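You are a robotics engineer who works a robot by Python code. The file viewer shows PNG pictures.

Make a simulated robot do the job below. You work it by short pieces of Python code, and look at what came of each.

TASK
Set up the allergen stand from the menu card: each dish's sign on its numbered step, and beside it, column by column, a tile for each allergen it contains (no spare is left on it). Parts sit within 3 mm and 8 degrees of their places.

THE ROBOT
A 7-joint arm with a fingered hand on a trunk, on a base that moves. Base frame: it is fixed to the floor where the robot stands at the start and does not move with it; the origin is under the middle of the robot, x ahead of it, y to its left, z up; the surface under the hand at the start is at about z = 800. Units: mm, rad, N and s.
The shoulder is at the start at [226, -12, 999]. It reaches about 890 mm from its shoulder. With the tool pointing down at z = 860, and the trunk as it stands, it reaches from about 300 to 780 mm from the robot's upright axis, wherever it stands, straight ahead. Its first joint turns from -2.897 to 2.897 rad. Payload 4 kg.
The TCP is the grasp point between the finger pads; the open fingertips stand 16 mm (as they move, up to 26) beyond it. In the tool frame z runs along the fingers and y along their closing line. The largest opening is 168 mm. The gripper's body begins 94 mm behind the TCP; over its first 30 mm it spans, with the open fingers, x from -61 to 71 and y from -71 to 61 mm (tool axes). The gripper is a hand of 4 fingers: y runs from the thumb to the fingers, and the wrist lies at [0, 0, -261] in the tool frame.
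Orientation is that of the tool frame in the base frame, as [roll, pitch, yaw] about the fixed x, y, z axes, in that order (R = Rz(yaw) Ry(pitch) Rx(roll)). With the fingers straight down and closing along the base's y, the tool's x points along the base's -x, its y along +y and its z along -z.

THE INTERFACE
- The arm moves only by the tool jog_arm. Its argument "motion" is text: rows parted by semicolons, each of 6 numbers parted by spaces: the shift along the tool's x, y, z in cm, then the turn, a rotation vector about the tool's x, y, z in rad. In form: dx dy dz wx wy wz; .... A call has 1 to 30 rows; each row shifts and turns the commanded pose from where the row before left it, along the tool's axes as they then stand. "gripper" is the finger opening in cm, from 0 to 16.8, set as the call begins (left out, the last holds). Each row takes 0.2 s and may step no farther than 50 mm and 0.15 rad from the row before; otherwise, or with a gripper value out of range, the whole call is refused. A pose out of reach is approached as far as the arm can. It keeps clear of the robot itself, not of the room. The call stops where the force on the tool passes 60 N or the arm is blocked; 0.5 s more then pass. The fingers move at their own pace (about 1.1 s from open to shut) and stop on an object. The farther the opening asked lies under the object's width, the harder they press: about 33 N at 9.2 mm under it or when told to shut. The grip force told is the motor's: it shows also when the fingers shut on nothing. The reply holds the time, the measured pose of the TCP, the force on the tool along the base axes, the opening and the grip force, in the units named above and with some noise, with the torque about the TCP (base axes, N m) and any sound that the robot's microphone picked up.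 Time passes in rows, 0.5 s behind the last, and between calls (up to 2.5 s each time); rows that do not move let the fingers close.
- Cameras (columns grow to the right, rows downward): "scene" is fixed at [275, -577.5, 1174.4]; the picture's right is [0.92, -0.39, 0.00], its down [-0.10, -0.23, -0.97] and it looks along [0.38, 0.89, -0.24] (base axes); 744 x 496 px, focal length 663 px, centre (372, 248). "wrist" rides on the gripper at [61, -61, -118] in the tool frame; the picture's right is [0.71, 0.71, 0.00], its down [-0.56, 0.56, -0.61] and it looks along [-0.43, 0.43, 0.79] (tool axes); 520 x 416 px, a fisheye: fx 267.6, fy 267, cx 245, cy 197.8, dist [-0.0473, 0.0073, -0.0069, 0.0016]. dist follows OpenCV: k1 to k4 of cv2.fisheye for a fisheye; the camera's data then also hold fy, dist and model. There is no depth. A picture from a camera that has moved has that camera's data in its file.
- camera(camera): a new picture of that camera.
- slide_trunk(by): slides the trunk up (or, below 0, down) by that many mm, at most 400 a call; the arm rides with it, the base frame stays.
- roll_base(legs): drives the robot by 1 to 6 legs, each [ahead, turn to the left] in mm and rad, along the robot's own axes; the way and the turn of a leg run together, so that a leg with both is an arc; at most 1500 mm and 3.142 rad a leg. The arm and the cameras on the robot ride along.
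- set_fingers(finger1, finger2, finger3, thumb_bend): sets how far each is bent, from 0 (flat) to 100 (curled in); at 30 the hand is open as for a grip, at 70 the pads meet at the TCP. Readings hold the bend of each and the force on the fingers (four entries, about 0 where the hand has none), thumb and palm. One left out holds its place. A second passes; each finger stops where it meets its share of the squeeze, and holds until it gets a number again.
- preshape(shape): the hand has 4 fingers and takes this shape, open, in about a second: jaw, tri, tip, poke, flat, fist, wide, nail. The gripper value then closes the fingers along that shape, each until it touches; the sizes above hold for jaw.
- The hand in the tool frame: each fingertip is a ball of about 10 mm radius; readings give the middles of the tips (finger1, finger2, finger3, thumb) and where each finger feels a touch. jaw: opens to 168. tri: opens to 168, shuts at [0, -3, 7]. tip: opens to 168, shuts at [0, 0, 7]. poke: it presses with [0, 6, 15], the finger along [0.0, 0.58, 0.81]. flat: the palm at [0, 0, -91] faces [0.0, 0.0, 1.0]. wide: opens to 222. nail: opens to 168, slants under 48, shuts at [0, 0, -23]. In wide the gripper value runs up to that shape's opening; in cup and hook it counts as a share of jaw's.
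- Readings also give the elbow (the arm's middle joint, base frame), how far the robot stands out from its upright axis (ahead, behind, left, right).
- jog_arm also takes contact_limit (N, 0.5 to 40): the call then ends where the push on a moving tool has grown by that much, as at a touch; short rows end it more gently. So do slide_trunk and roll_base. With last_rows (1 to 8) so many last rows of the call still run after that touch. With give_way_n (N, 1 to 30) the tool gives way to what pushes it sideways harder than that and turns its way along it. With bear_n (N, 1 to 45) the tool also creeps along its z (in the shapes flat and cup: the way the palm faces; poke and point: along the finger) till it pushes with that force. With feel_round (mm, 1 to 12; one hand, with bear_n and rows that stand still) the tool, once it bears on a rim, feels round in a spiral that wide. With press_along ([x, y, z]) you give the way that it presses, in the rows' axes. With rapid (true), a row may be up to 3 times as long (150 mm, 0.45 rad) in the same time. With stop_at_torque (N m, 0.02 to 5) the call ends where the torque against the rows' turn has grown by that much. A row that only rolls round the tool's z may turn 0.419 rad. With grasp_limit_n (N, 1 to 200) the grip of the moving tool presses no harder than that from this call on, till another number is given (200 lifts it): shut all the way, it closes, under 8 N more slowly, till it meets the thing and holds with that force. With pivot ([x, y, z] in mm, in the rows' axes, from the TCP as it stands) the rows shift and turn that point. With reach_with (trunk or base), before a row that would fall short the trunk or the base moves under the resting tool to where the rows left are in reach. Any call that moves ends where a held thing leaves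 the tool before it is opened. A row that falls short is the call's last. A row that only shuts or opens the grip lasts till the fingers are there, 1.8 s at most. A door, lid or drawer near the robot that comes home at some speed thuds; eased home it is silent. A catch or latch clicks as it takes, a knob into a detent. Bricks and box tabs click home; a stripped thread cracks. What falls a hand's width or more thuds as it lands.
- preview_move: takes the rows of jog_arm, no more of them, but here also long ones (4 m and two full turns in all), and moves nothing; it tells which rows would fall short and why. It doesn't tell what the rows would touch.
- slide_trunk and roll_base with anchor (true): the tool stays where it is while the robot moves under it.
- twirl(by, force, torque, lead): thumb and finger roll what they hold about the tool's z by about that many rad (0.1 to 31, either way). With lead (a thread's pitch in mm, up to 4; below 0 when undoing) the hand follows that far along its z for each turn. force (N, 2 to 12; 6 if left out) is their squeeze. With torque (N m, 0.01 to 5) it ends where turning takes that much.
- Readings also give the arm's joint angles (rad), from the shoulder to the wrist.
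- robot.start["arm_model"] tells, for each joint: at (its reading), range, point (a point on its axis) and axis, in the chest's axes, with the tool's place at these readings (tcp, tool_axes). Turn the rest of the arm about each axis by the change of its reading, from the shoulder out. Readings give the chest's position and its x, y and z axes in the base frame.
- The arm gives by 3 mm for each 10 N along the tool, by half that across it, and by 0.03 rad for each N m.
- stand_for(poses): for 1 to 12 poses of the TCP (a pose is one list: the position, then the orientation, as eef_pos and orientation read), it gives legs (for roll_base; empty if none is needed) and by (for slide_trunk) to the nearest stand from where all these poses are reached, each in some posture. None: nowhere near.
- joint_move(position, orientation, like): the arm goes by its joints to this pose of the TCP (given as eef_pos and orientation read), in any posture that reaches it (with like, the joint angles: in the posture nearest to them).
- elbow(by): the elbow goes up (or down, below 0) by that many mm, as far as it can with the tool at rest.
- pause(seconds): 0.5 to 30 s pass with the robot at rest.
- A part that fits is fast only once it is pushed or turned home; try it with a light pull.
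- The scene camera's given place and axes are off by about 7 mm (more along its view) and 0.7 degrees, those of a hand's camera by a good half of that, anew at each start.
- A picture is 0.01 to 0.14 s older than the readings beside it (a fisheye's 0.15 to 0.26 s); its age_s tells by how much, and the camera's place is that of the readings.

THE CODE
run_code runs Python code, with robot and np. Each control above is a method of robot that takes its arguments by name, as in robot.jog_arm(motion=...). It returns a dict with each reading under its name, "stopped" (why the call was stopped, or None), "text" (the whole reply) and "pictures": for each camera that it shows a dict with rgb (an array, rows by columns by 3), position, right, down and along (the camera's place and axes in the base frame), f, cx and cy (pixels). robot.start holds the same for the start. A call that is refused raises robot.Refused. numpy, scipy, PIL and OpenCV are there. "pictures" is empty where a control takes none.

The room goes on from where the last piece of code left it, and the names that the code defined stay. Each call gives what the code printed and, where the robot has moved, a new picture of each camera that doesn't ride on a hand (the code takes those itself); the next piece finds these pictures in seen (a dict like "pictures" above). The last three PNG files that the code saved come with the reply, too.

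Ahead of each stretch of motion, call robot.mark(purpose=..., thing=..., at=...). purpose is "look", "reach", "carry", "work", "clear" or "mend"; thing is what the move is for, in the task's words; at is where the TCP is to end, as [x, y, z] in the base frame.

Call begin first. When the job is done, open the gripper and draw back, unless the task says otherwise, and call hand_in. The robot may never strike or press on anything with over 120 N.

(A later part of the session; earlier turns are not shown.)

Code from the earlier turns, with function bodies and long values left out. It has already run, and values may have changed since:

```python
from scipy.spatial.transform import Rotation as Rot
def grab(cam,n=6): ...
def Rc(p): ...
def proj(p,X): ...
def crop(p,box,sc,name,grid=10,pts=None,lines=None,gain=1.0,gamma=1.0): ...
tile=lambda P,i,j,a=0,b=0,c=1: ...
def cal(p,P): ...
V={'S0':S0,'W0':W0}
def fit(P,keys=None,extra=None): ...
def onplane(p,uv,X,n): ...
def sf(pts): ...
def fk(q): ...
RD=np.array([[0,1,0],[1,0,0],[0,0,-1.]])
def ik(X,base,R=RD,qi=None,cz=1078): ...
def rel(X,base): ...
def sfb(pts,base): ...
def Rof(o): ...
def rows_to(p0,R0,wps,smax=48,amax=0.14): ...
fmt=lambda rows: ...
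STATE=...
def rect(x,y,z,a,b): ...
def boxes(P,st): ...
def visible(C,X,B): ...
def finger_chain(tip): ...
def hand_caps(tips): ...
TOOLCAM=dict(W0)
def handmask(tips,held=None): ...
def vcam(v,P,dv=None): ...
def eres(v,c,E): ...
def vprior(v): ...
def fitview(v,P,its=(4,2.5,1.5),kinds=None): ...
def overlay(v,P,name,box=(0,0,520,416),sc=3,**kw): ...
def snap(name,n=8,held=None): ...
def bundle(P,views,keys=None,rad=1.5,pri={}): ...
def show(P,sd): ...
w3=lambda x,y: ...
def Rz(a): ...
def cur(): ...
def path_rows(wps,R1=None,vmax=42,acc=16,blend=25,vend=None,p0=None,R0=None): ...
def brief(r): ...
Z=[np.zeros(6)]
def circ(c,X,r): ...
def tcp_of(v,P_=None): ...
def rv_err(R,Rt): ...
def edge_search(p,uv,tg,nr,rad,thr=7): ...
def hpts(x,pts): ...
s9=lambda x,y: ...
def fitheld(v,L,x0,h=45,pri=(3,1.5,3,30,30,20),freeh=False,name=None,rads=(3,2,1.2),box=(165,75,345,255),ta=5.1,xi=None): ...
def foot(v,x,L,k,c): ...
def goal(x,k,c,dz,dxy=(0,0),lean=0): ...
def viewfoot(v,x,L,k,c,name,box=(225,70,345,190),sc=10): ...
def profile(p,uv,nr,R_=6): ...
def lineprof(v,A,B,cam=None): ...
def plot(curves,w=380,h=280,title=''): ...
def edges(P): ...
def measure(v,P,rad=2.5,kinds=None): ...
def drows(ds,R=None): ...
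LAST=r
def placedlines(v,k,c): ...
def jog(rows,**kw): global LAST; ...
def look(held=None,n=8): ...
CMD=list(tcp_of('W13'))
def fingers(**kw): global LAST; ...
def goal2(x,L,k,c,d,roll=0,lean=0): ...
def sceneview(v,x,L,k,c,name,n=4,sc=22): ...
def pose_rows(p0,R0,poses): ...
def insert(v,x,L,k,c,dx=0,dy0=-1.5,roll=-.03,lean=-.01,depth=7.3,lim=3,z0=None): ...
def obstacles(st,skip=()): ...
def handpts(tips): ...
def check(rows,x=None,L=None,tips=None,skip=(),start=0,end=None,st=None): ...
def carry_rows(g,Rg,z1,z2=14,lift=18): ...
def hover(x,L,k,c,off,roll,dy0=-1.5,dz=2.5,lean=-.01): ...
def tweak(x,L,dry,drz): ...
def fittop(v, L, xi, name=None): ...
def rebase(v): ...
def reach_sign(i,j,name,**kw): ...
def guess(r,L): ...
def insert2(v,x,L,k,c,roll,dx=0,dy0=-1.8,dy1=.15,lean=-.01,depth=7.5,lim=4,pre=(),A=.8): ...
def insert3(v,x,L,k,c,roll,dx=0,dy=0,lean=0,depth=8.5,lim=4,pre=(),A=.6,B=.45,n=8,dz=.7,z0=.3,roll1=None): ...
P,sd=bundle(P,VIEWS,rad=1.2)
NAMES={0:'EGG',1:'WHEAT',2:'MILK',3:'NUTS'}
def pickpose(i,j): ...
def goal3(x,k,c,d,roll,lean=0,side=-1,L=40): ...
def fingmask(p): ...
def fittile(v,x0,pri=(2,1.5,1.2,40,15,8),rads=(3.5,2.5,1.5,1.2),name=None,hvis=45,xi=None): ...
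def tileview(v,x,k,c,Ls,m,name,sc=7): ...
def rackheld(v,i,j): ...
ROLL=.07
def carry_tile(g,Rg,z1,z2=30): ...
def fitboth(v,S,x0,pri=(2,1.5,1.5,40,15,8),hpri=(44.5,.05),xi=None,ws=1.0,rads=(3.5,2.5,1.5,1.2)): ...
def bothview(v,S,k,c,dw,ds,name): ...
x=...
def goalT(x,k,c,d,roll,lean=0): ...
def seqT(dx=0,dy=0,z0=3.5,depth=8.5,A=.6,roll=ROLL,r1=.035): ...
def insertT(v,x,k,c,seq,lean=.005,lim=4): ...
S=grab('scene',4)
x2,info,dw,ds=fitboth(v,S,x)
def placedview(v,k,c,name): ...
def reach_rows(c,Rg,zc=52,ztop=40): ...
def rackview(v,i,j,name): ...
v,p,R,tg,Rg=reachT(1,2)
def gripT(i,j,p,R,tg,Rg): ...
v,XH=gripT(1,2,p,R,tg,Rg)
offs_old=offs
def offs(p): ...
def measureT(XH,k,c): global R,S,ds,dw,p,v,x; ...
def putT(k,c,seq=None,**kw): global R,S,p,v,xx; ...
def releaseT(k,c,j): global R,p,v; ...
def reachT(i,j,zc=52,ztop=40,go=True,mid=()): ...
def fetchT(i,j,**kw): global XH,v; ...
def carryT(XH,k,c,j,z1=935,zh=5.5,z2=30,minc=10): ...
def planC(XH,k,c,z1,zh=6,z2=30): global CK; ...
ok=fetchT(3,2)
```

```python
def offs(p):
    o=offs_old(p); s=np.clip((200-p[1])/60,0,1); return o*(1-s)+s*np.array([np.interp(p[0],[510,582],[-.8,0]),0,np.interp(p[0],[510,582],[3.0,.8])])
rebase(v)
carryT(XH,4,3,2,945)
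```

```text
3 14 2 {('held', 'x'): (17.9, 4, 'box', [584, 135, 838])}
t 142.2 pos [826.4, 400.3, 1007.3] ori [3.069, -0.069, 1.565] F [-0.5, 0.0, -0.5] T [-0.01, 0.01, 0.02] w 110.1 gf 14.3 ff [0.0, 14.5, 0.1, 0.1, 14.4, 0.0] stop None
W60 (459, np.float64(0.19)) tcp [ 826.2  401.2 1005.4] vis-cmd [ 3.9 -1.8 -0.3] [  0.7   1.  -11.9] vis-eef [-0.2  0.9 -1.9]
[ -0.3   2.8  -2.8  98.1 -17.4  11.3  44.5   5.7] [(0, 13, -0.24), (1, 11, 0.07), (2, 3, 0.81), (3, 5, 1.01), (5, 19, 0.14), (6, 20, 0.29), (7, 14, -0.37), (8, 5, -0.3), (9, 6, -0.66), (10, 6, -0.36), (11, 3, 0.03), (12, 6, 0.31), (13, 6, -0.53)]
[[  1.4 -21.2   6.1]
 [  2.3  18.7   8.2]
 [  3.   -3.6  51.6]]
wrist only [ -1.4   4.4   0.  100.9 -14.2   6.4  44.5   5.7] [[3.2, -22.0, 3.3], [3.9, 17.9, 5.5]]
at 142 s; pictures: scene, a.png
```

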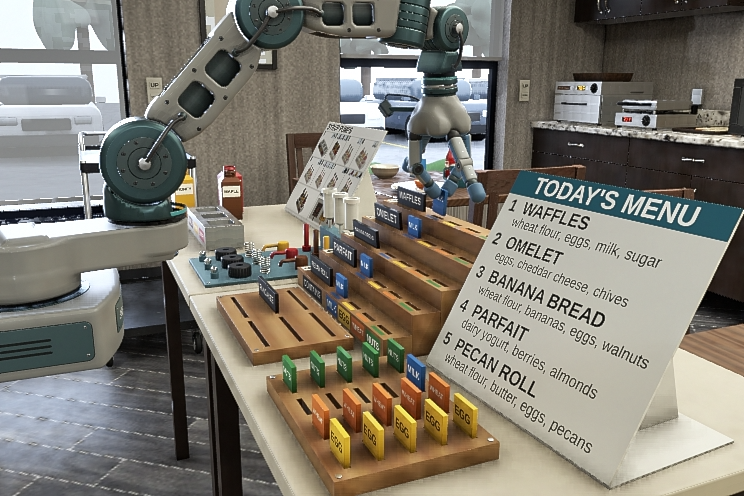

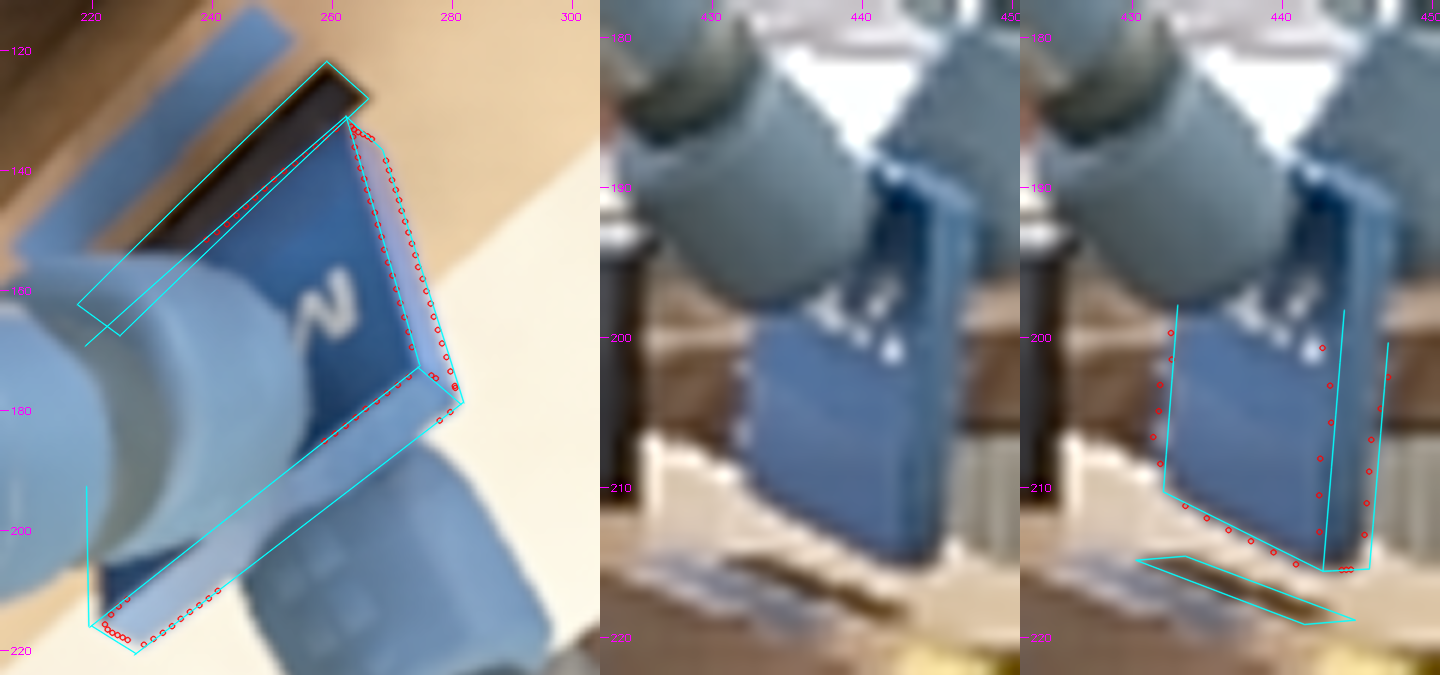

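```python
ok=putT(4,3,seqT(dx=0,dy=.25,z0=3.2)); print(ok)
```

```text
t 145.2 pos [822.0, 401.4, 992.1] ori [3.049, -0.048, 1.586] F [-1.2, 0.6, -0.9] T [0.06, -0.03, -0.03] w 110.1 gf 13.7 ff [0.0, 14.5, 0.0, 0.0, 14.4, 0.0] stop None
W61 (433, np.float64(0.2)) tcp [823.4 403.8 991. ] vis-cmd [ 3.8 -1.3  0.2] [-0.9  0.9 -8.3] vis-eef [ 1.4  2.4 -1.1]
[ -0.2   3.3  -2.2 159.  -14.8   1.2  44.5   5.7]
[[ -1.9 -19.2  -8.5]
 [ -2.5  20.8  -7.1]
 [  0.7  -0.8  36.6]]
True
at 145 s; pictures: scene, a.png
```

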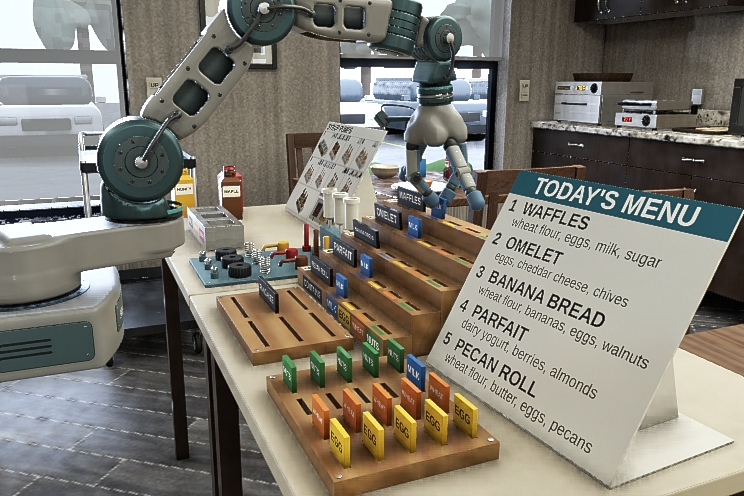

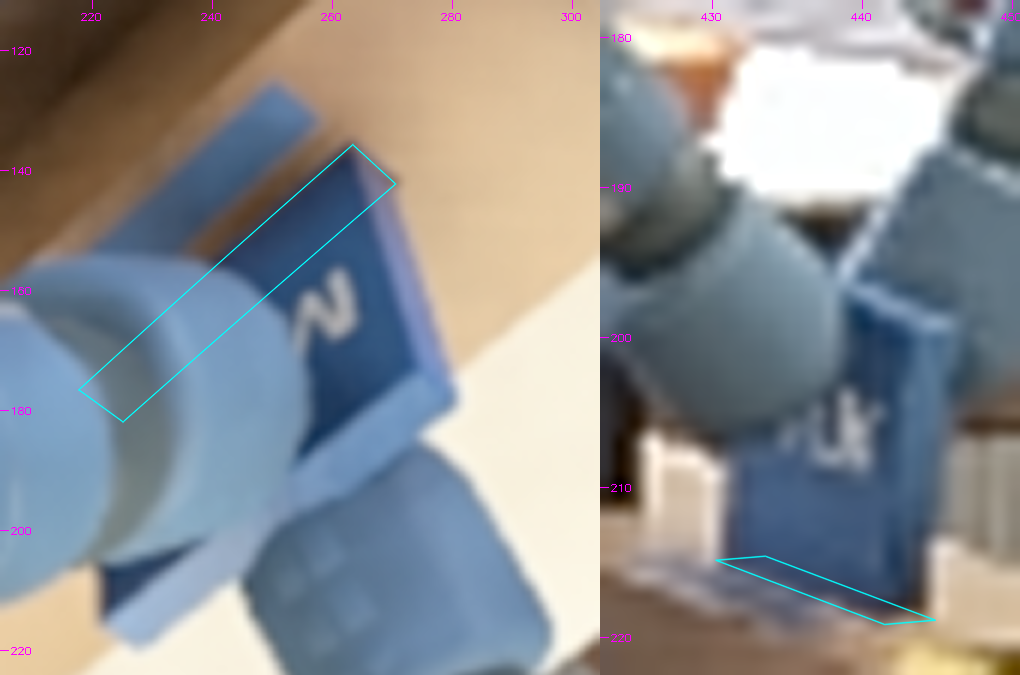

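```python
releaseT(4,3,2)
def rebase(v):
    p,R=tcp_of(v); CMD[0]=p-offs(p); e=np.clip(np.array(rv_err(R,CMD[1]))/1000,-.02,.02)
    CMD[1]=Rz(.002)@R
print(NAMES)
ok=fetchT(0,0); print(ok)
if ok: rows,g=planC(XH,0,2,930)
```

```text
t 146.2 pos [822.0, 401.7, 992.1] ori [3.049, -0.046, 1.586] F [-0.7, 0.6, 0.6] T [-0.01, 0.0, -0.01] w 111.3 gf 0.0 ff [0.0, 0.0, 0.0, 0.0, 0.0, 0.0] stop None
[5.0, 68.0, 5.0, 67.0] [[123.7, -0.2, -11.9], [-0.4, 13.6, 7.2], [-124.0, -0.8, -10.8], [0.5, -16.5, 6.7]] None
W62 (417, np.float64(0.19)) tcp [823.1 402.6 990.7] vis-cmd [ 3.5 -2.5 -0.1] [ -3.2   0.3 -10.5] vis-eef [ 1.1  0.9 -1.4]
{0: 'EGG', 1: 'WHEAT', 2: 'MILK', 3: 'NUTS'}
3 16 1 {('f2', 'x'): (10.1, 4, 'box', [826, 404, 973]), ('th', 'x'): (13.2, 17, 'box', [477, -39, 838])}
t 150.6 pos [475.9, -40.6, 866.5] ori [3.064, -0.003, 1.574] F [0.2, 0.8, -0.7] T [0.01, 0.07, -0.02] w 111.3 gf 0.0 ff [0.0, 0.1, 0.0, 0.1, 0.0, 0.0] stop None
W63 (137, np.float64(0.16)) tcp [475.9 -39.6 866.9] vis-cmd [ 0.5 -0.2  3.8] [ 0.7 -3.5 -0.5] vis-eef [0.  1.  0.4]
err [ 1.3 -0.2 12.8] [ 0.7 -3.5 -0.5]
t 151.5 pos [475.6, -40.7, 853.5] ori [3.067, 0.0, 1.574] F [-0.6, 0.3, -0.7] T [0.01, 0.0, 0.02] w 111.3 gf 0.0 ff [0.0, 0.0, 0.1, 0.0, 0.1, 0.0] stop None
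t 152.6 pos [474.5, -38.9, 852.9] ori [3.067, 0.0, 1.574] F [-1.0, -0.5, 0.7] T [-0.02, 0.03, 0.01] w 110.3 gf 15.1 ff [0.0, 14.7, 0.0, 0.0, 15.6, 0.0] stop None
[5.0, 70.0, 5.0, 70.0] [[123.7, -0.2, -11.9], [-0.3, 10.1, 4.6], [-124.0, -0.8, -10.8], [0.3, -8.6, 6.8]] [None, [-0.5, 2.8, 5.4], None, [-0.1, -3.0, 6.3]]
W64 (90, np.float64(0.26)) tcp [474.7 -38.8 852.1] vis-cmd [0.2 0.3 1.6] [ 0.9 -5.4 -2.3] vis-eef [ 0.2  0.1 -0.8]
x0 [-0.5  2.9 -3.  77.  -0.1 -1.8] XH [  0.3   4.5  -2.7 139.1 -50.5 -23.1  44.5   5.7]
True
3 13 2 {('held', 'x'): (18.0, 14, 'box', [646, 403, 853])}
at 153 s; pictures: scene, b.png, a.png
```

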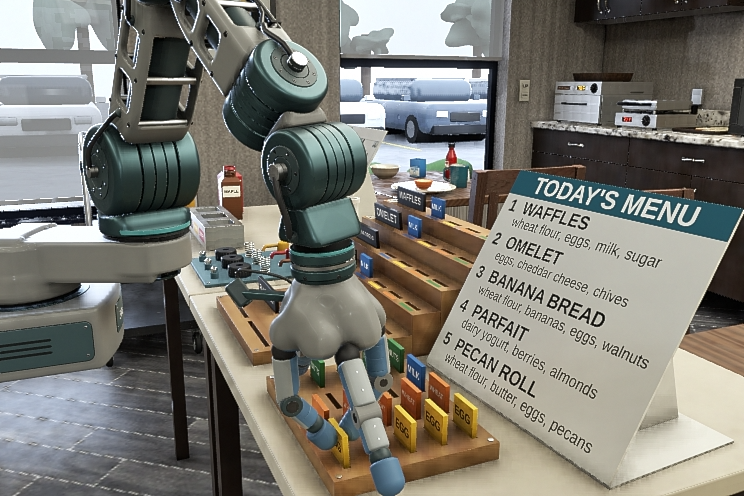

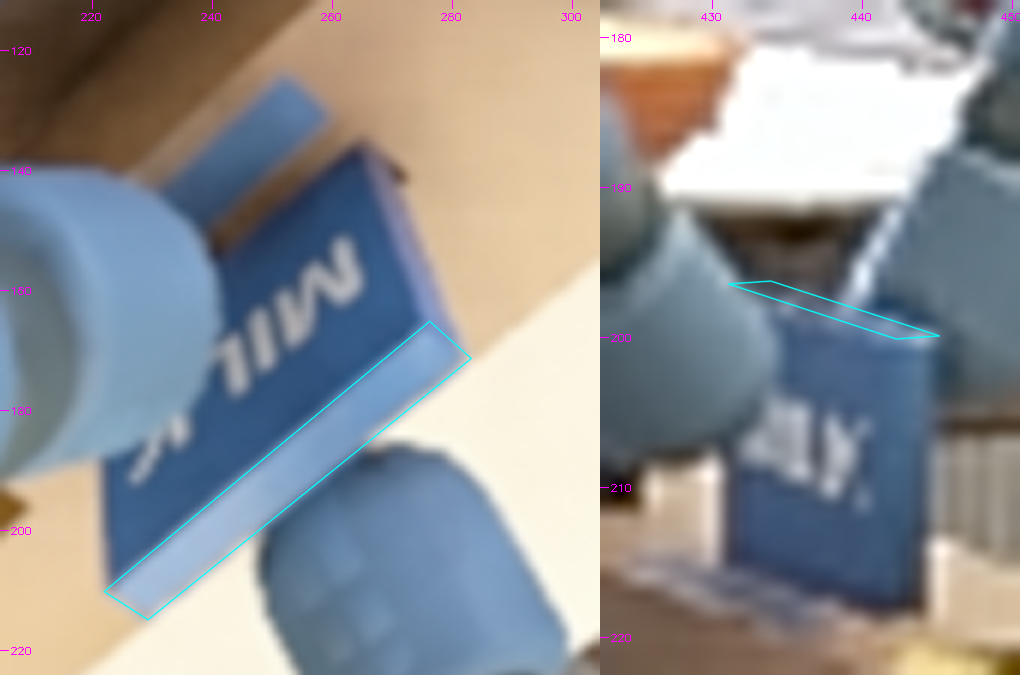

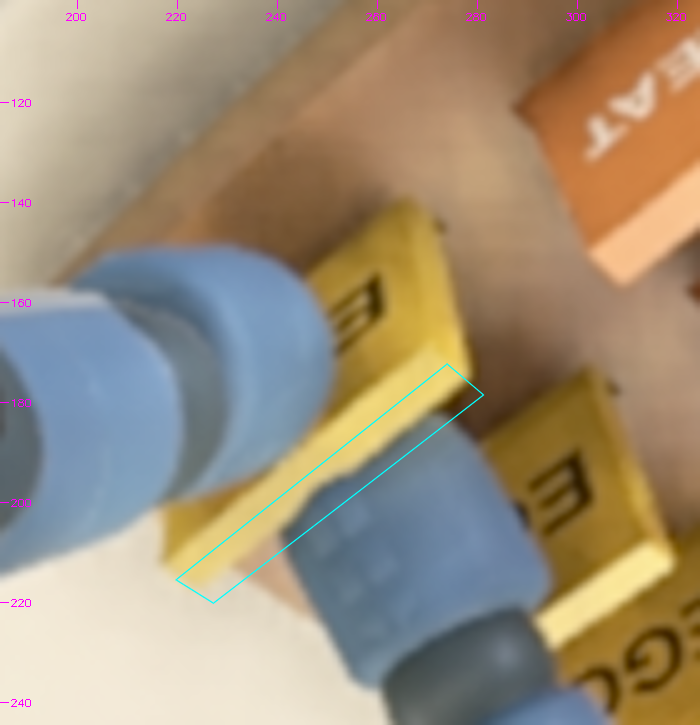

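```python
x0,_=rackheld(v,0,0); xi=x0.copy(); xi[1]=.6; xi[3]=20
o=fittile(v,xi,pri=(.7,1.5,.7,30,8,6),hvis=28,name='q',rads=(2.5,2,1.5,1.2)); print(o[0].round(1),o[1])
_=crop(V[v],(205,112,305,225),7,'a.png',grid=20,gamma=.9,lines=o[2],pts=o[3])
```

```text
[-0.1  0.  -2.6 10.8 -0.4 -7.1 45.   5.7] [(0, 10, -0.02), (1, 11, 0.05), (2, 4, -0.4), (3, 6, 0.02), (5, 11, 0.06), (6, 11, -0.12)]
at 153 s; pictures: a.png
```

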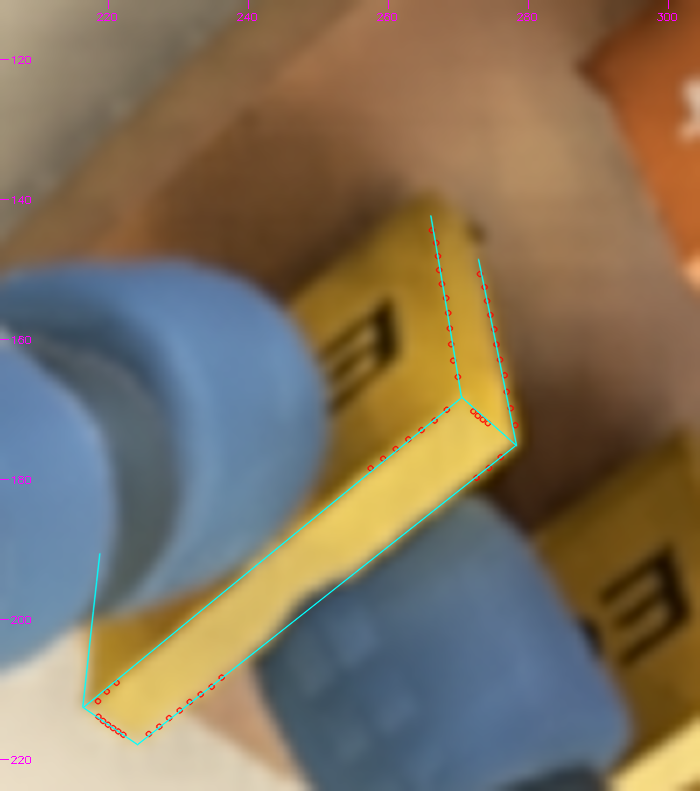

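```python
XH=o[0].copy(); XH[6]=44.5
def score(v,x,hv=45):
    p=V[v]; ct=cal(TOOLCAM,P); a=20;u=2.85;t=2.9;h=x[6]; fm=fingmask(p)
    Sg=np.array([((-a,-u,0),(a,-u,0)),((-a,u,0),(a,u,0)),((a,-u,0),(a,u,0)),((-a,-u,0),(-a,u,0)),((a,-t,0),(a,-t,min(h,hv))),((a,t,0),(a,t,min(h,hv)))]+([((-a,-t,h),(a,-t,h)),((a,-t,h),(a,t,h))] if hv==45 else []),float)
    tot=0
    for e in Sg:
        uv=proj(ct,hpts(x,np.linspace(*e,22)[1:-1])); tg=np.gradient(uv,axis=0); L=np.linalg.norm(uv[-1]-uv[0]); tg/=np.linalg.norm(tg,axis=1)[:,None]; nr=np.c_[-tg[:,1],tg[:,0]]
        off,good,w=edge_search(p,uv,tg,nr,1.5,4); good&=~fm[uv[:,1].round().astype(int),uv[:,0].round().astype(int)]
        tot+=(good*np.sqrt(w)*np.exp(-.5*(off/.7)**2)).mean()*min(L,40)
    return tot
def rackheld(v,i,j):
    p,R=tcp_of(v); Rt=Rz(P['ta'])@RD; x0=np.r_[R.T@(tile(P,i,j)+[0,0,.7]-p),1000*Rot.from_matrix(R.T@Rt).as_rotvec()]
    C=[]
    for d in (-2.6,-1.3,0,1.3,2.6):
        xi=x0.copy(); xi[1]+=d; xi[3]+=d*24; q=fittile(v,xi,pri=(.7,1.5,.7,30,8,6),hvis=28,rads=(2.5,2,1.5,1.2)); C.append((score(v,q,28),q))
    print([round(c[0]) for c in C]); return x0,max(C,key=lambda c:c[0])[1]
print(rackheld(v,0,0)[1].round(1))
def measureT(XH,k,c):
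    global v,p,R,S,x,dw,ds
    v,p,R=look(40); S=grab('scene',4); C=[]
    for dy,dt in [(0,0),(1.5,0),(-1.5,0),(0,35),(0,-35),(1.5,50),(-1.5,-50)]:
        xi=XH.copy(); xi[1]+=dy; xi[3]+=dt; q=fitboth(v,S,xi); C.append((score(v,q[0]),q))
    print([round(c_[0]) for c_ in C]); x,info,dw,ds=max(C,key=lambda c_:c_[0])[1]
    print(x.round(1),info); print(foot(v,x,40,k,c).round(1)); bothview(v,S,k,c,dw,ds,'a.png')
    print('tips',LAST['fingertips'][1],LAST['fingertips'][3],LAST.get('touch'))
def fetchT(i,j,**kw):
    global v,XH
    o=reachT(i,j,**kw)
    if o is None: return False
    v,p,R,tg,Rg=o
    if np.abs((p-tg)[:2]).max()>4: print('off'); return False
    o=gripT(i,j,p,R,tg,Rg)
    if o is None: return False
    v,XH=o; rebase(v); rackview(v,i,j,'a.png'); return True
carryT(XH,0,2,0,930)
```

```text
[73, 74, 38, 47, 48]
[-0.1  0.  -2.6 16.3 -0.2 -7.3 45.   5.7]
3 14 2 {('held', 'x'): (17.4, 4, 'box', [477, 19, 838]), ('f2', 'x'): (24.8, 15, 'box', [695, 396, 835])}
t 156.9 pos [646.4, 342.5, 885.6] ori [3.14, -0.069, 1.569] F [0.4, -0.4, -0.1] T [-0.02, 0.03, -0.01] w 110.2 gf 15.7 ff [0.1, 15.3, 0.0, 0.0, 15.3, 0.0] stop None
W65 (301, np.float64(0.26)) tcp [646.4 343.6 884.6] vis-cmd [ 0.3 -0.   0.7] [-0.9  1.8  2. ] vis-eef [-0.   1.1 -1. ]
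[121, 121, 69, 120, 121, 113, 69]
[  0.    1.7  -3.4  16.1 -10.1   0.1  44.5   5.7] [(0, 11, 0.13), (1, 11, -0.19), (2, 6, -0.19), (3, 6, 0.18), (5, 17, 0.23), (6, 18, -0.02), (7, 15, -0.04), (8, 5, -0.16), (9, 6, -0.32), (10, 6, -0.15), (11, 3, -0.18), (12, 6, -0.05), (13, 5, -0.15)]
[[  1.4 -19.4   5.7]
 [  1.6  20.6   8.1]
 [  2.1  -2.   51.3]]
tips [0.1, 11.9, 5.1] [-0.9, -7.6, 5.2] [None, [-0.6, 4.5, 4.4], None, [0.4, -2.1, 7.2]]
at 157 s; pictures: scene, a.png
```

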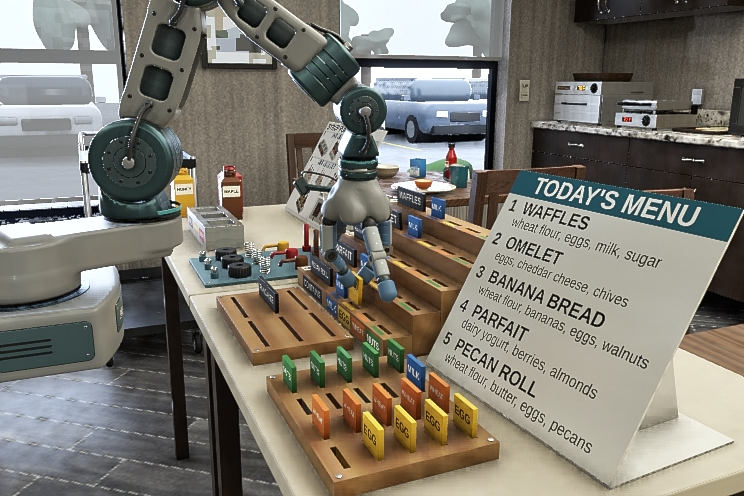

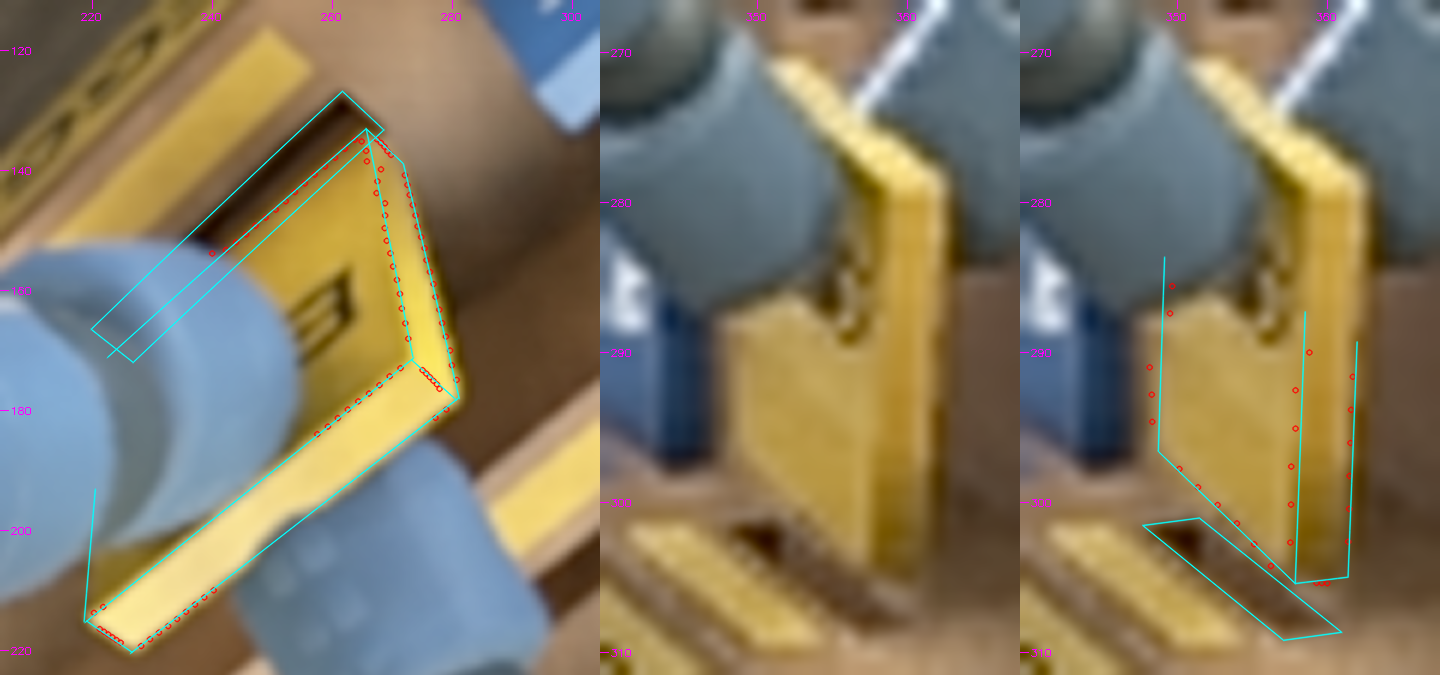

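```python
def ckins(k,c,seq,lean=.005):
    p,R=tcp_of(v); rows=pose_rows(p,R,[goalT(x,k,c,d,ro,lean) for d,ro in seq]); o=check(rows); print(o); return min([q[0] for q in o.values()]+[99])
sq=seqT(dx=-.1,dy=.2,z0=3.2)
m=ckins(0,2,sq)
if m>1: ok=putT(0,2,sq); print(ok)
```

```text
{('f2', 'x'): (1.0, 11, 'box', [695, 396, 835]), ('f3', 'x'): (20.1, 11, 'box', [695, 396, 835]), ('f1', 'x'): (6.6, 11, 'box', [645, 509, 853]), ('th', 'x'): (17.3, 11, 'box', [650, 396, 820])}
at 157 s; pictures: none, as the robot has not moved
```

```python
for dep,ln in [(8.5,.005),(7,.005),(6.5,.005),(7,-.02),(6.5,-.02),(6.5,-.04)]:
    print(dep,ln,end=' '); ckins(0,2,seqT(dx=-.1,dy=.2,z0=3.2,depth=dep),ln)
xs=x.copy(); x=np.array([0.31,2.88,-0.17,72.7,-2.2,0.8,44.49,5.7]); ckins(0,2,seqT(depth=7.4)); x=np.array([.5,2.8,-2.7,76,-2.2,0.8,44.49,5.7]); ckins(0,2,seqT(depth=8.4)); x=xs
```

```text
8.5 0.005 {('f2', 'x'): (1.0, 11, 'box', [695, 396, 835]), ('f3', 'x'): (20.1, 11, 'box', [695, 396, 835]), ('f1', 'x'): (6.6, 11, 'box', [645, 509, 853]), ('th', 'x'): (17.3, 11, 'box', [650, 396, 820])}
7 0.005 {('f2', 'x'): (2.1, 11, 'box', [695, 396, 835]), ('f3', 'x'): (20.3, 10, 'box', [695, 396, 835]), ('f1', 'x'): (8.1, 11, 'box', [645, 509, 853]), ('th', 'x'): (18.8, 11, 'box', [650, 396, 820])}
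6.5 0.005 {('f2', 'x'): (2.5, 11, 'box', [695, 396, 835]), ('f3', 'x'): (20.3, 10, 'box', [695, 396, 835]), ('f1', 'x'): (8.6, 11, 'box', [645, 509, 853]), ('th', 'x'): (19.3, 11, 'box', [650, 396, 820])}
7 -0.02 {('f2', 'x'): (3.2, 11, 'box', [695, 396, 835]), ('f3', 'x'): (21.3, 7, 'box', [695, 396, 835]), ('f1', 'x'): (8.0, 11, 'box', [645, 509, 853]), ('th', 'x'): (18.5, 11, 'box', [650, 396, 820])}
6.5 -0.02 {('f2', 'x'): (3.6, 11, 'box', [695, 396, 835]), ('f3', 'x'): (21.3, 7, 'box', [695, 396, 835]), ('f1', 'x'): (8.5, 11, 'box', [645, 509, 853]), ('th', 'x'): (19.0, 11, 'box', [650, 396, 820])}
6.5 -0.04 {('f2', 'x'): (4.4, 11, 'box', [695, 396, 835]), ('f3', 'x'): (22.1, 7, 'box', [695, 396, 835]), ('f1', 'x'): (8.4, 11, 'box', [645, 509, 853]), ('th', 'x'): (18.7, 11, 'box', [650, 396, 820])}
{('f2', 'x'): (5.4, 11, 'box', [695, 396, 835]), ('f3', 'x'): (23.1, 10, 'box', [695, 396, 835]), ('f1', 'x'): (9.7, 11, 'box', [645, 509, 853]), ('th', 'x'): (20.9, 11, 'box', [650, 396, 820])}
{('f2', 'x'): (3.1, 11, 'box', [695, 396, 835]), ('f3', 'x'): (21.8, 11, 'box', [695, 396, 835]), ('f1', 'x'): (6.2, 11, 'box', [645, 509, 853]), ('th', 'x'): (17.4, 11, 'box', [650, 396, 820])}
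at 157 s; pictures: none, as the robot has not moved
```

```python
sq=seqT(dx=-.1,dy=.2,z0=3.2,depth=7.2)
ok=putT(0,2,sq,lean=-.018); print(ok)
```

```text
t 159.7 pos [643.3, 343.8, 873.3] ori [3.114, -0.046, 1.576] F [1.2, 0.5, 0.1] T [-0.01, 0.01, -0.01] w 110.2 gf 15.3 ff [0.0, 15.6, 0.0, 0.0, 15.0, 0.1] stop None
W66 (228, np.float64(0.26)) tcp [643.2 343.3 872.6] vis-cmd [-0.  -1.   2.1] [5.5 7.4 3.5] vis-eef [-0.1 -0.5 -0.7]
[-0.   1.9 -3.2 18.1  4.2 -6.1 44.5  5.7]
[[ -0.4 -19.8  -6.4]
 [ -0.7  20.1  -4.2]
 [ -1.   -2.4  39.1]]
True
at 160 s; pictures: scene, a.png
```

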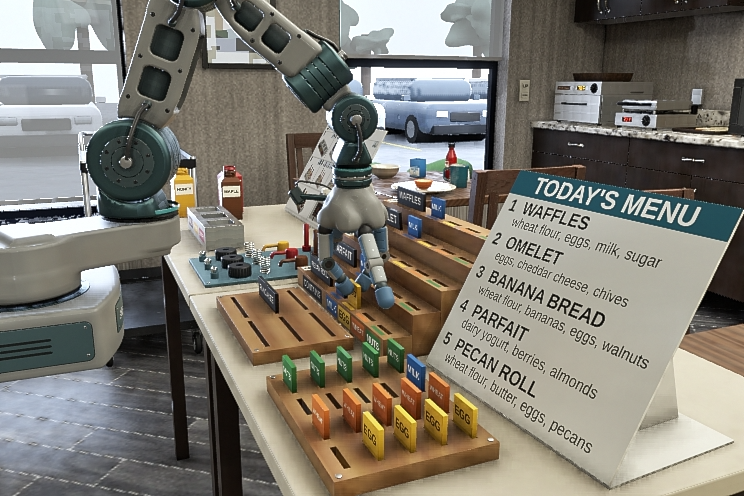

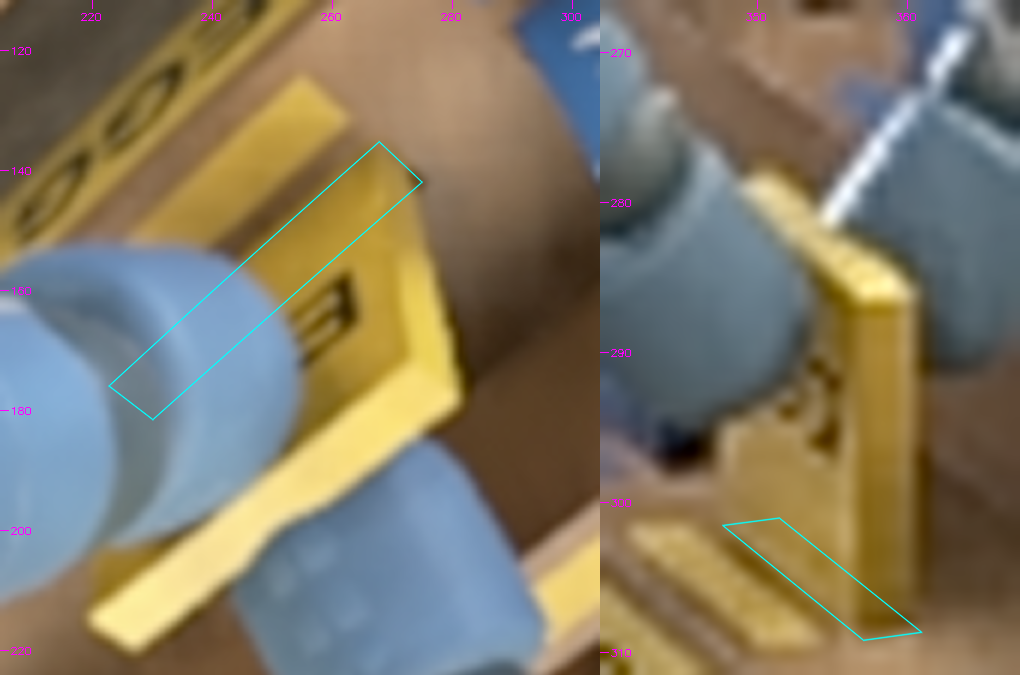

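```python
releaseT(0,2,0)
```

```text
t 160.8 pos [643.1, 343.9, 873.3] ori [3.114, -0.046, 1.576] F [1.0, 0.3, -0.4] T [0.01, 0.01, 0.02] w 110.9 gf 0.0 ff [0.0, 0.1, 0.0, 0.1, 0.0, 0.0] stop None
[5.0, 68.0, 5.0, 67.0] [[123.7, -0.2, -11.9], [-0.5, 14.1, 5.2], [-124.0, -0.8, -10.8], [0.4, -15.7, 7.0]] None
W67 (236, np.float64(0.26)) tcp [642.7 344.3 872.3] vis-cmd [-0.5  0.1  1.8] [1.7 7.6 3.9] vis-eef [-0.4  0.4 -1. ]
at 161 s; pictures: scene, b.png
```

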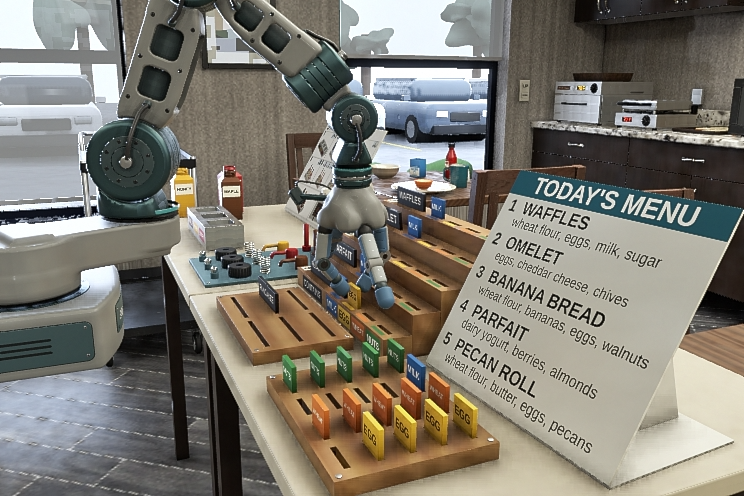

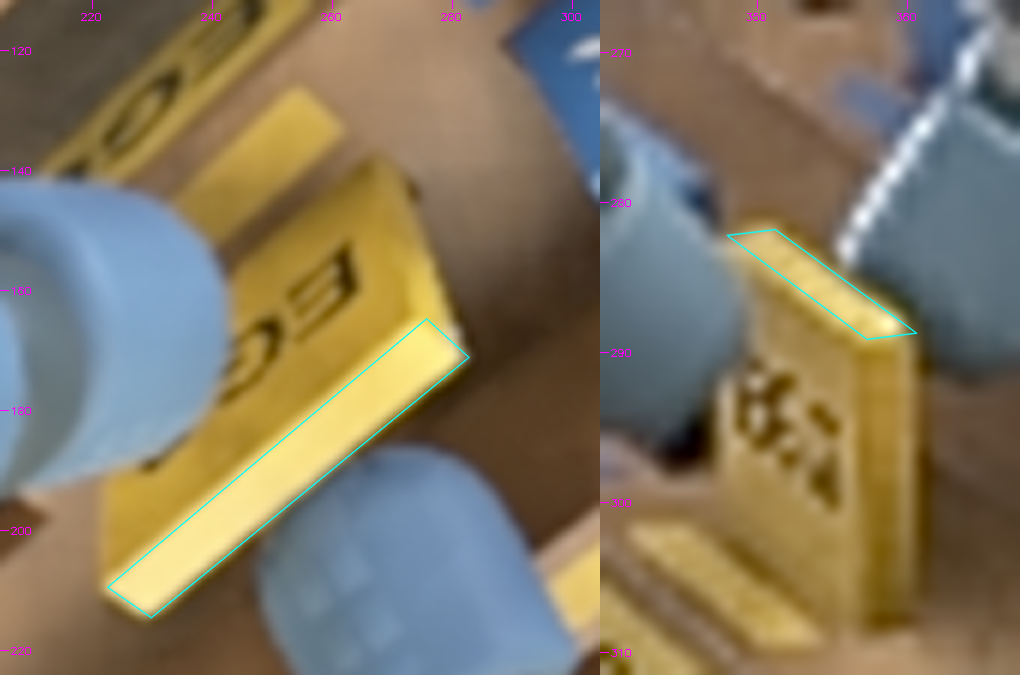

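```python
def gripT(i,j,p,R,tg,Rg):
    jog(path_rows([tg+[-.1,0,.5]],Rg,p0=p-[0,0,.2],R0=R,vmax=6,acc=6),contact_limit=2.5)
    if LAST['stopped']: return None
    fingers(finger2=74,thumb_bend=71.5); STATE['tiles'].discard((i,j))
    v,p,R=look(40); x0,XH=rackheld(v,i,j); XH[6]=44.5; print('x0',x0.round(1),'XH',XH.round(1))
    if min(LAST['finger_forces'][1],LAST['finger_forces'][4])<8 if 'finger_forces' in LAST else False: return None
    return v,XH
print([k_ for k_ in LAST if k_!='pictures'])
def fetchT(i,j,**kw):
    global v,XH
    o=reachT(i,j,**kw)
    if o is None: return False
    v,p,R,tg,Rg=o
    if np.abs((p-tg)[:2]).max()>4: print('off'); return False
    o=gripT(i,j,p,R,tg,Rg)
    if o is None: return False
    v,XH=o; rebase(v); rackview(v,i,j,'c.png')
    return LAST['touch'][1] is not None and LAST['touch'][3] is not None and abs(XH[0])<2.5 and -4.5<XH[2]<1.5 and abs(XH[4])<30 and -20<XH[3]<140
ok=fetchT(1,0); print(ok)
if ok: carryT(XH,2,2,0,935)
```

```text
['stopped', 'text', 'time_s', 'eef_pos', 'orientation', 'ft_force', 'mean force', 'torque', 'width', 'gripper_force', 'shape', 'bend', 'finger forces', 'fingertips', 'joint angles', 'elbow', 'trunk travel left (down, up)', 'robot x, y, heading', 'stands out', 'chest position', 'chest axes']
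3 13 1 {('f2', 'x'): (12.3, 14, 'box', [513, -39, 838]), ('th', 'x'): (11.6, 14, 'box', [513, -39, 838])}
t 164.5 pos [506.3, -37.8, 863.9] ori [3.071, -0.001, 1.573] F [-0.7, -0.8, -0.8] T [-0.02, -0.02, 0.03] w 110.9 gf 0.0 ff [0.0, 0.0, 0.1, 0.0, 0.0, 0.0] stop None
W68 (146, np.float64(0.18)) tcp [507.9 -38.1 866.7] vis-cmd [-3.5  1.   3.6] [ 1.4  4.  -4.2] vis-eef [ 1.6 -0.3  2.8]
err [-2.7  1.  12.6] [ 1.4  4.  -4.2]
t 165.5 pos [512.0, -39.9, 854.3] ori [3.064, 0.001, 1.57] F [0.2, 0.1, 0.1] T [0.01, -0.01, -0.02] w 110.9 gf 0.1 ff [0.0, 0.1, 0.0, 0.0, 0.0, 0.1] stop None
t 166.7 pos [511.8, -39.8, 854.5] ori [3.064, 0.001, 1.57] F [-0.9, 0.6, 0.9] T [0.01, 0.02, -0.02] w 110.8 gf 15.1 ff [0.0, 14.6, 0.1, 0.0, 15.1, 0.0] stop None
[5.0, 70.0, 5.0, 70.0] [[123.7, -0.2, -11.9], [-0.1, 10.7, 5.6], [-124.0, -0.8, -10.8], [-0.1, -7.7, 6.7]] [None, [-0.4, 3.6, 5.0], None, [-0.5, -2.8, 6.6]]
W69 (112, np.float64(0.22)) tcp [511.1 -40.  852.7] vis-cmd [-3.   0.1  1.5] [-1.1  1.9 -9.6] vis-eef [-0.7 -0.2 -1.8]
[75, 76, 76, 76, 25]
x0 [ 0.9  2.5 -2.5 77.2  2.7 -5.3] XH [ 0.8  1.4 -2.  66.5  4.7 -7.  44.5  5.7]
True
3 14 2 {('held', 'x'): (17.9, 4, 'box', [513, 19, 838]), ('f2', 'x'): (24.9, 4, 'box', [549, -39, 838])}
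t 171.0 pos [734.1, 344.0, 947.9] ori [3.078, -0.064, 1.571] F [0.7, 0.1, 0.2] T [0.0, -0.01, 0.02] w 110.7 gf 14.8 ff [0.1, 14.5, 0.0, 0.0, 14.4, 0.1] stop None
W70 (510, np.float64(0.23)) tcp [733.8 345.2 947. ] vis-cmd [-0.2  1.8  2.5] [-3.2 -3.8  2.8] vis-eef [-0.3  1.2 -0.9]
[135, 135, 98, 134, 135, 135, 83]
[ 0.8  2.7 -3.4 68.2 -6.7 -0.7 44.5  5.7] [(0, 18, 0.07), (1, 10, -0.17), (2, 6, -0.18), (3, 6, 0.34), (5, 19, 0.57), (6, 19, -0.09), (7, 14, -0.06), (8, 5, -0.03), (9, 6, -0.21), (10, 6, -0.01), (11, 3, 1.36), (12, 6, 0.05), (13, 6, 0.08)]
[[  0.  -17.6   8.3]
 [  0.2  22.3  10.5]
 [  0.2  -0.1  53.8]]
tips [-0.1, 10.7, 5.6] [-0.1, -7.7, 6.7] [None, [0.7, 5.1, 5.0], None, [-0.1, -0.9, 5.9]]
at 171 s; pictures: scene, c.png, a.png
```

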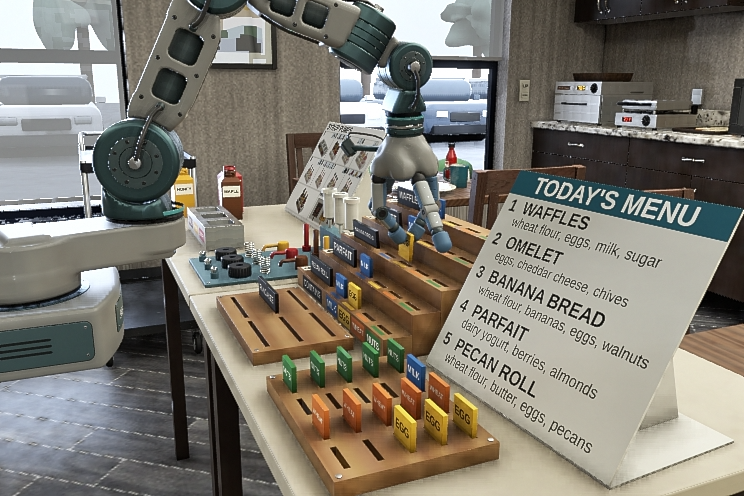

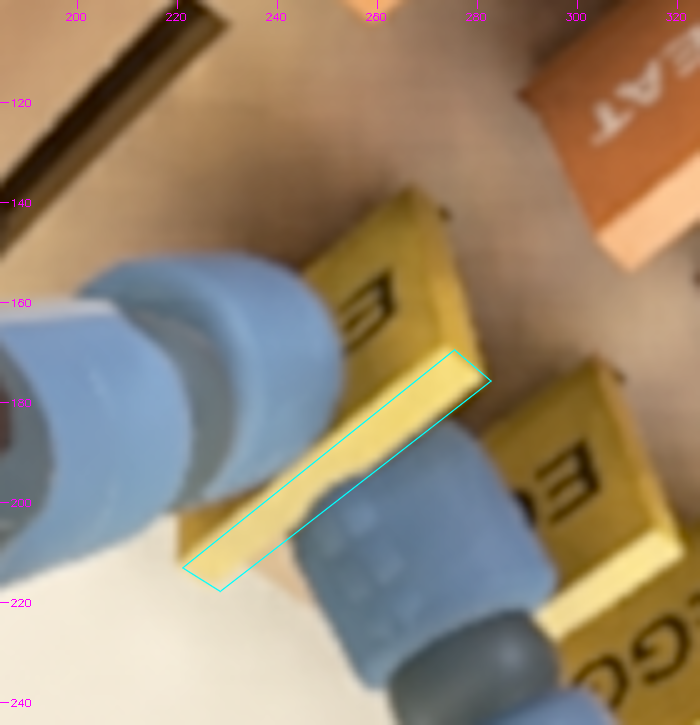

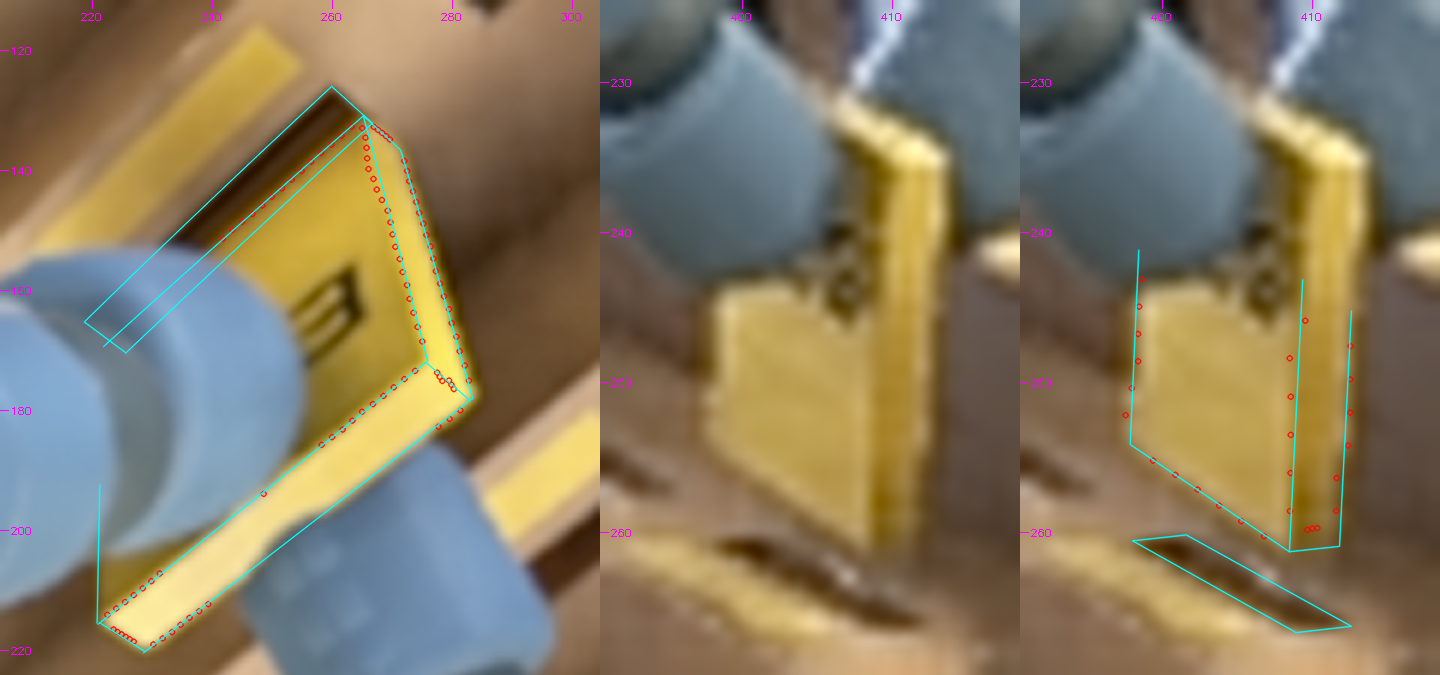

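```python
def placeT(k,c,j,dx=0,dy=.2,depth=8.0,lean=None,mc=2):
    f=foot(v,x,40,k,c)
    lean=(.003 if x[3]>50 else -.015) if lean is None else lean
    sq=seqT(dx=dx,dy=dy,z0=3.3 if f[0,2]>4.5 else 0,depth=depth)
    if ckins(k,c,sq,lean)<mc: print('NOT MOVED'); return False
    ok=putT(k,c,sq,lean=lean); print(ok)
    if ok: releaseT(k,c,j)
    return ok
placeT(2,2,0,dx=-.1)
```

```text
{('f2', 'x'): (1.7, 11, 'box', [785, 397, 865]), ('f1', 'x'): (4.9, 11, 'box', [735, 509, 913]), ('f3', 'x'): (20.9, 7, 'box', [785, 397, 865]), ('th', 'x'): (13.9, 11, 'box', [740, 396, 850])}
NOT MOVED
at 171 s; pictures: none, as the robot has not moved
```

```python
placeT(2,2,0,dx=-.1,depth=7.3,lean=-.01)
```

```text
{('f2', 'x'): (2.8, 11, 'box', [785, 397, 865]), ('f1', 'x'): (5.6, 11, 'box', [735, 509, 913]), ('f3', 'x'): (21.5, 7, 'box', [785, 397, 865]), ('th', 'x'): (14.4, 11, 'box', [740, 396, 850])}
t 174.0 pos [733.6, 342.4, 931.1] ori [3.066, -0.048, 1.57] F [0.3, -0.2, 0.0] T [-0.02, 0.03, 0.02] w 110.7 gf 14.5 ff [0.1, 14.5, 0.1, 0.0, 14.6, 0.0] stop None
W71 (457, np.float64(0.27)) tcp [732.9 342.4 931.1] vis-cmd [-0.3  0.3  2.7] [ 3.  -4.5  0.1] vis-eef [-0.7  0.   0. ]
[ 0.6  2.9 -3.1 77.5 23.4 -7.  44.5  5.7]
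[[ -0.3 -19.8  -8.1]
 [ -0.5  20.1  -5.3]
 [ -0.4  -3.   37.7]]
True
t 175.1 pos [733.6, 342.5, 931.0] ori [3.066, -0.048, 1.569] F [-0.1, -1.0, -0.6] T [0.0, 0.0, 0.01] w 111.3 gf 0.0 ff [0.0, 0.0, 0.0, 0.1, 0.0, 0.1] stop None
[5.0, 68.0, 5.0, 67.0] [[123.7, -0.2, -11.9], [0.4, 14.3, 6.1], [-124.0, -0.8, -10.8], [-0.9, -16.1, 7.4]] None
W72 (461, np.float64(0.26)) tcp [733.2 342.6 931. ] vis-cmd [0.  0.5 2.5] [ 2.3 -4.3 -0.8] vis-eef [-0.4  0.1 -0. ]
at 175 s; pictures: scene, a.png, b.png
```

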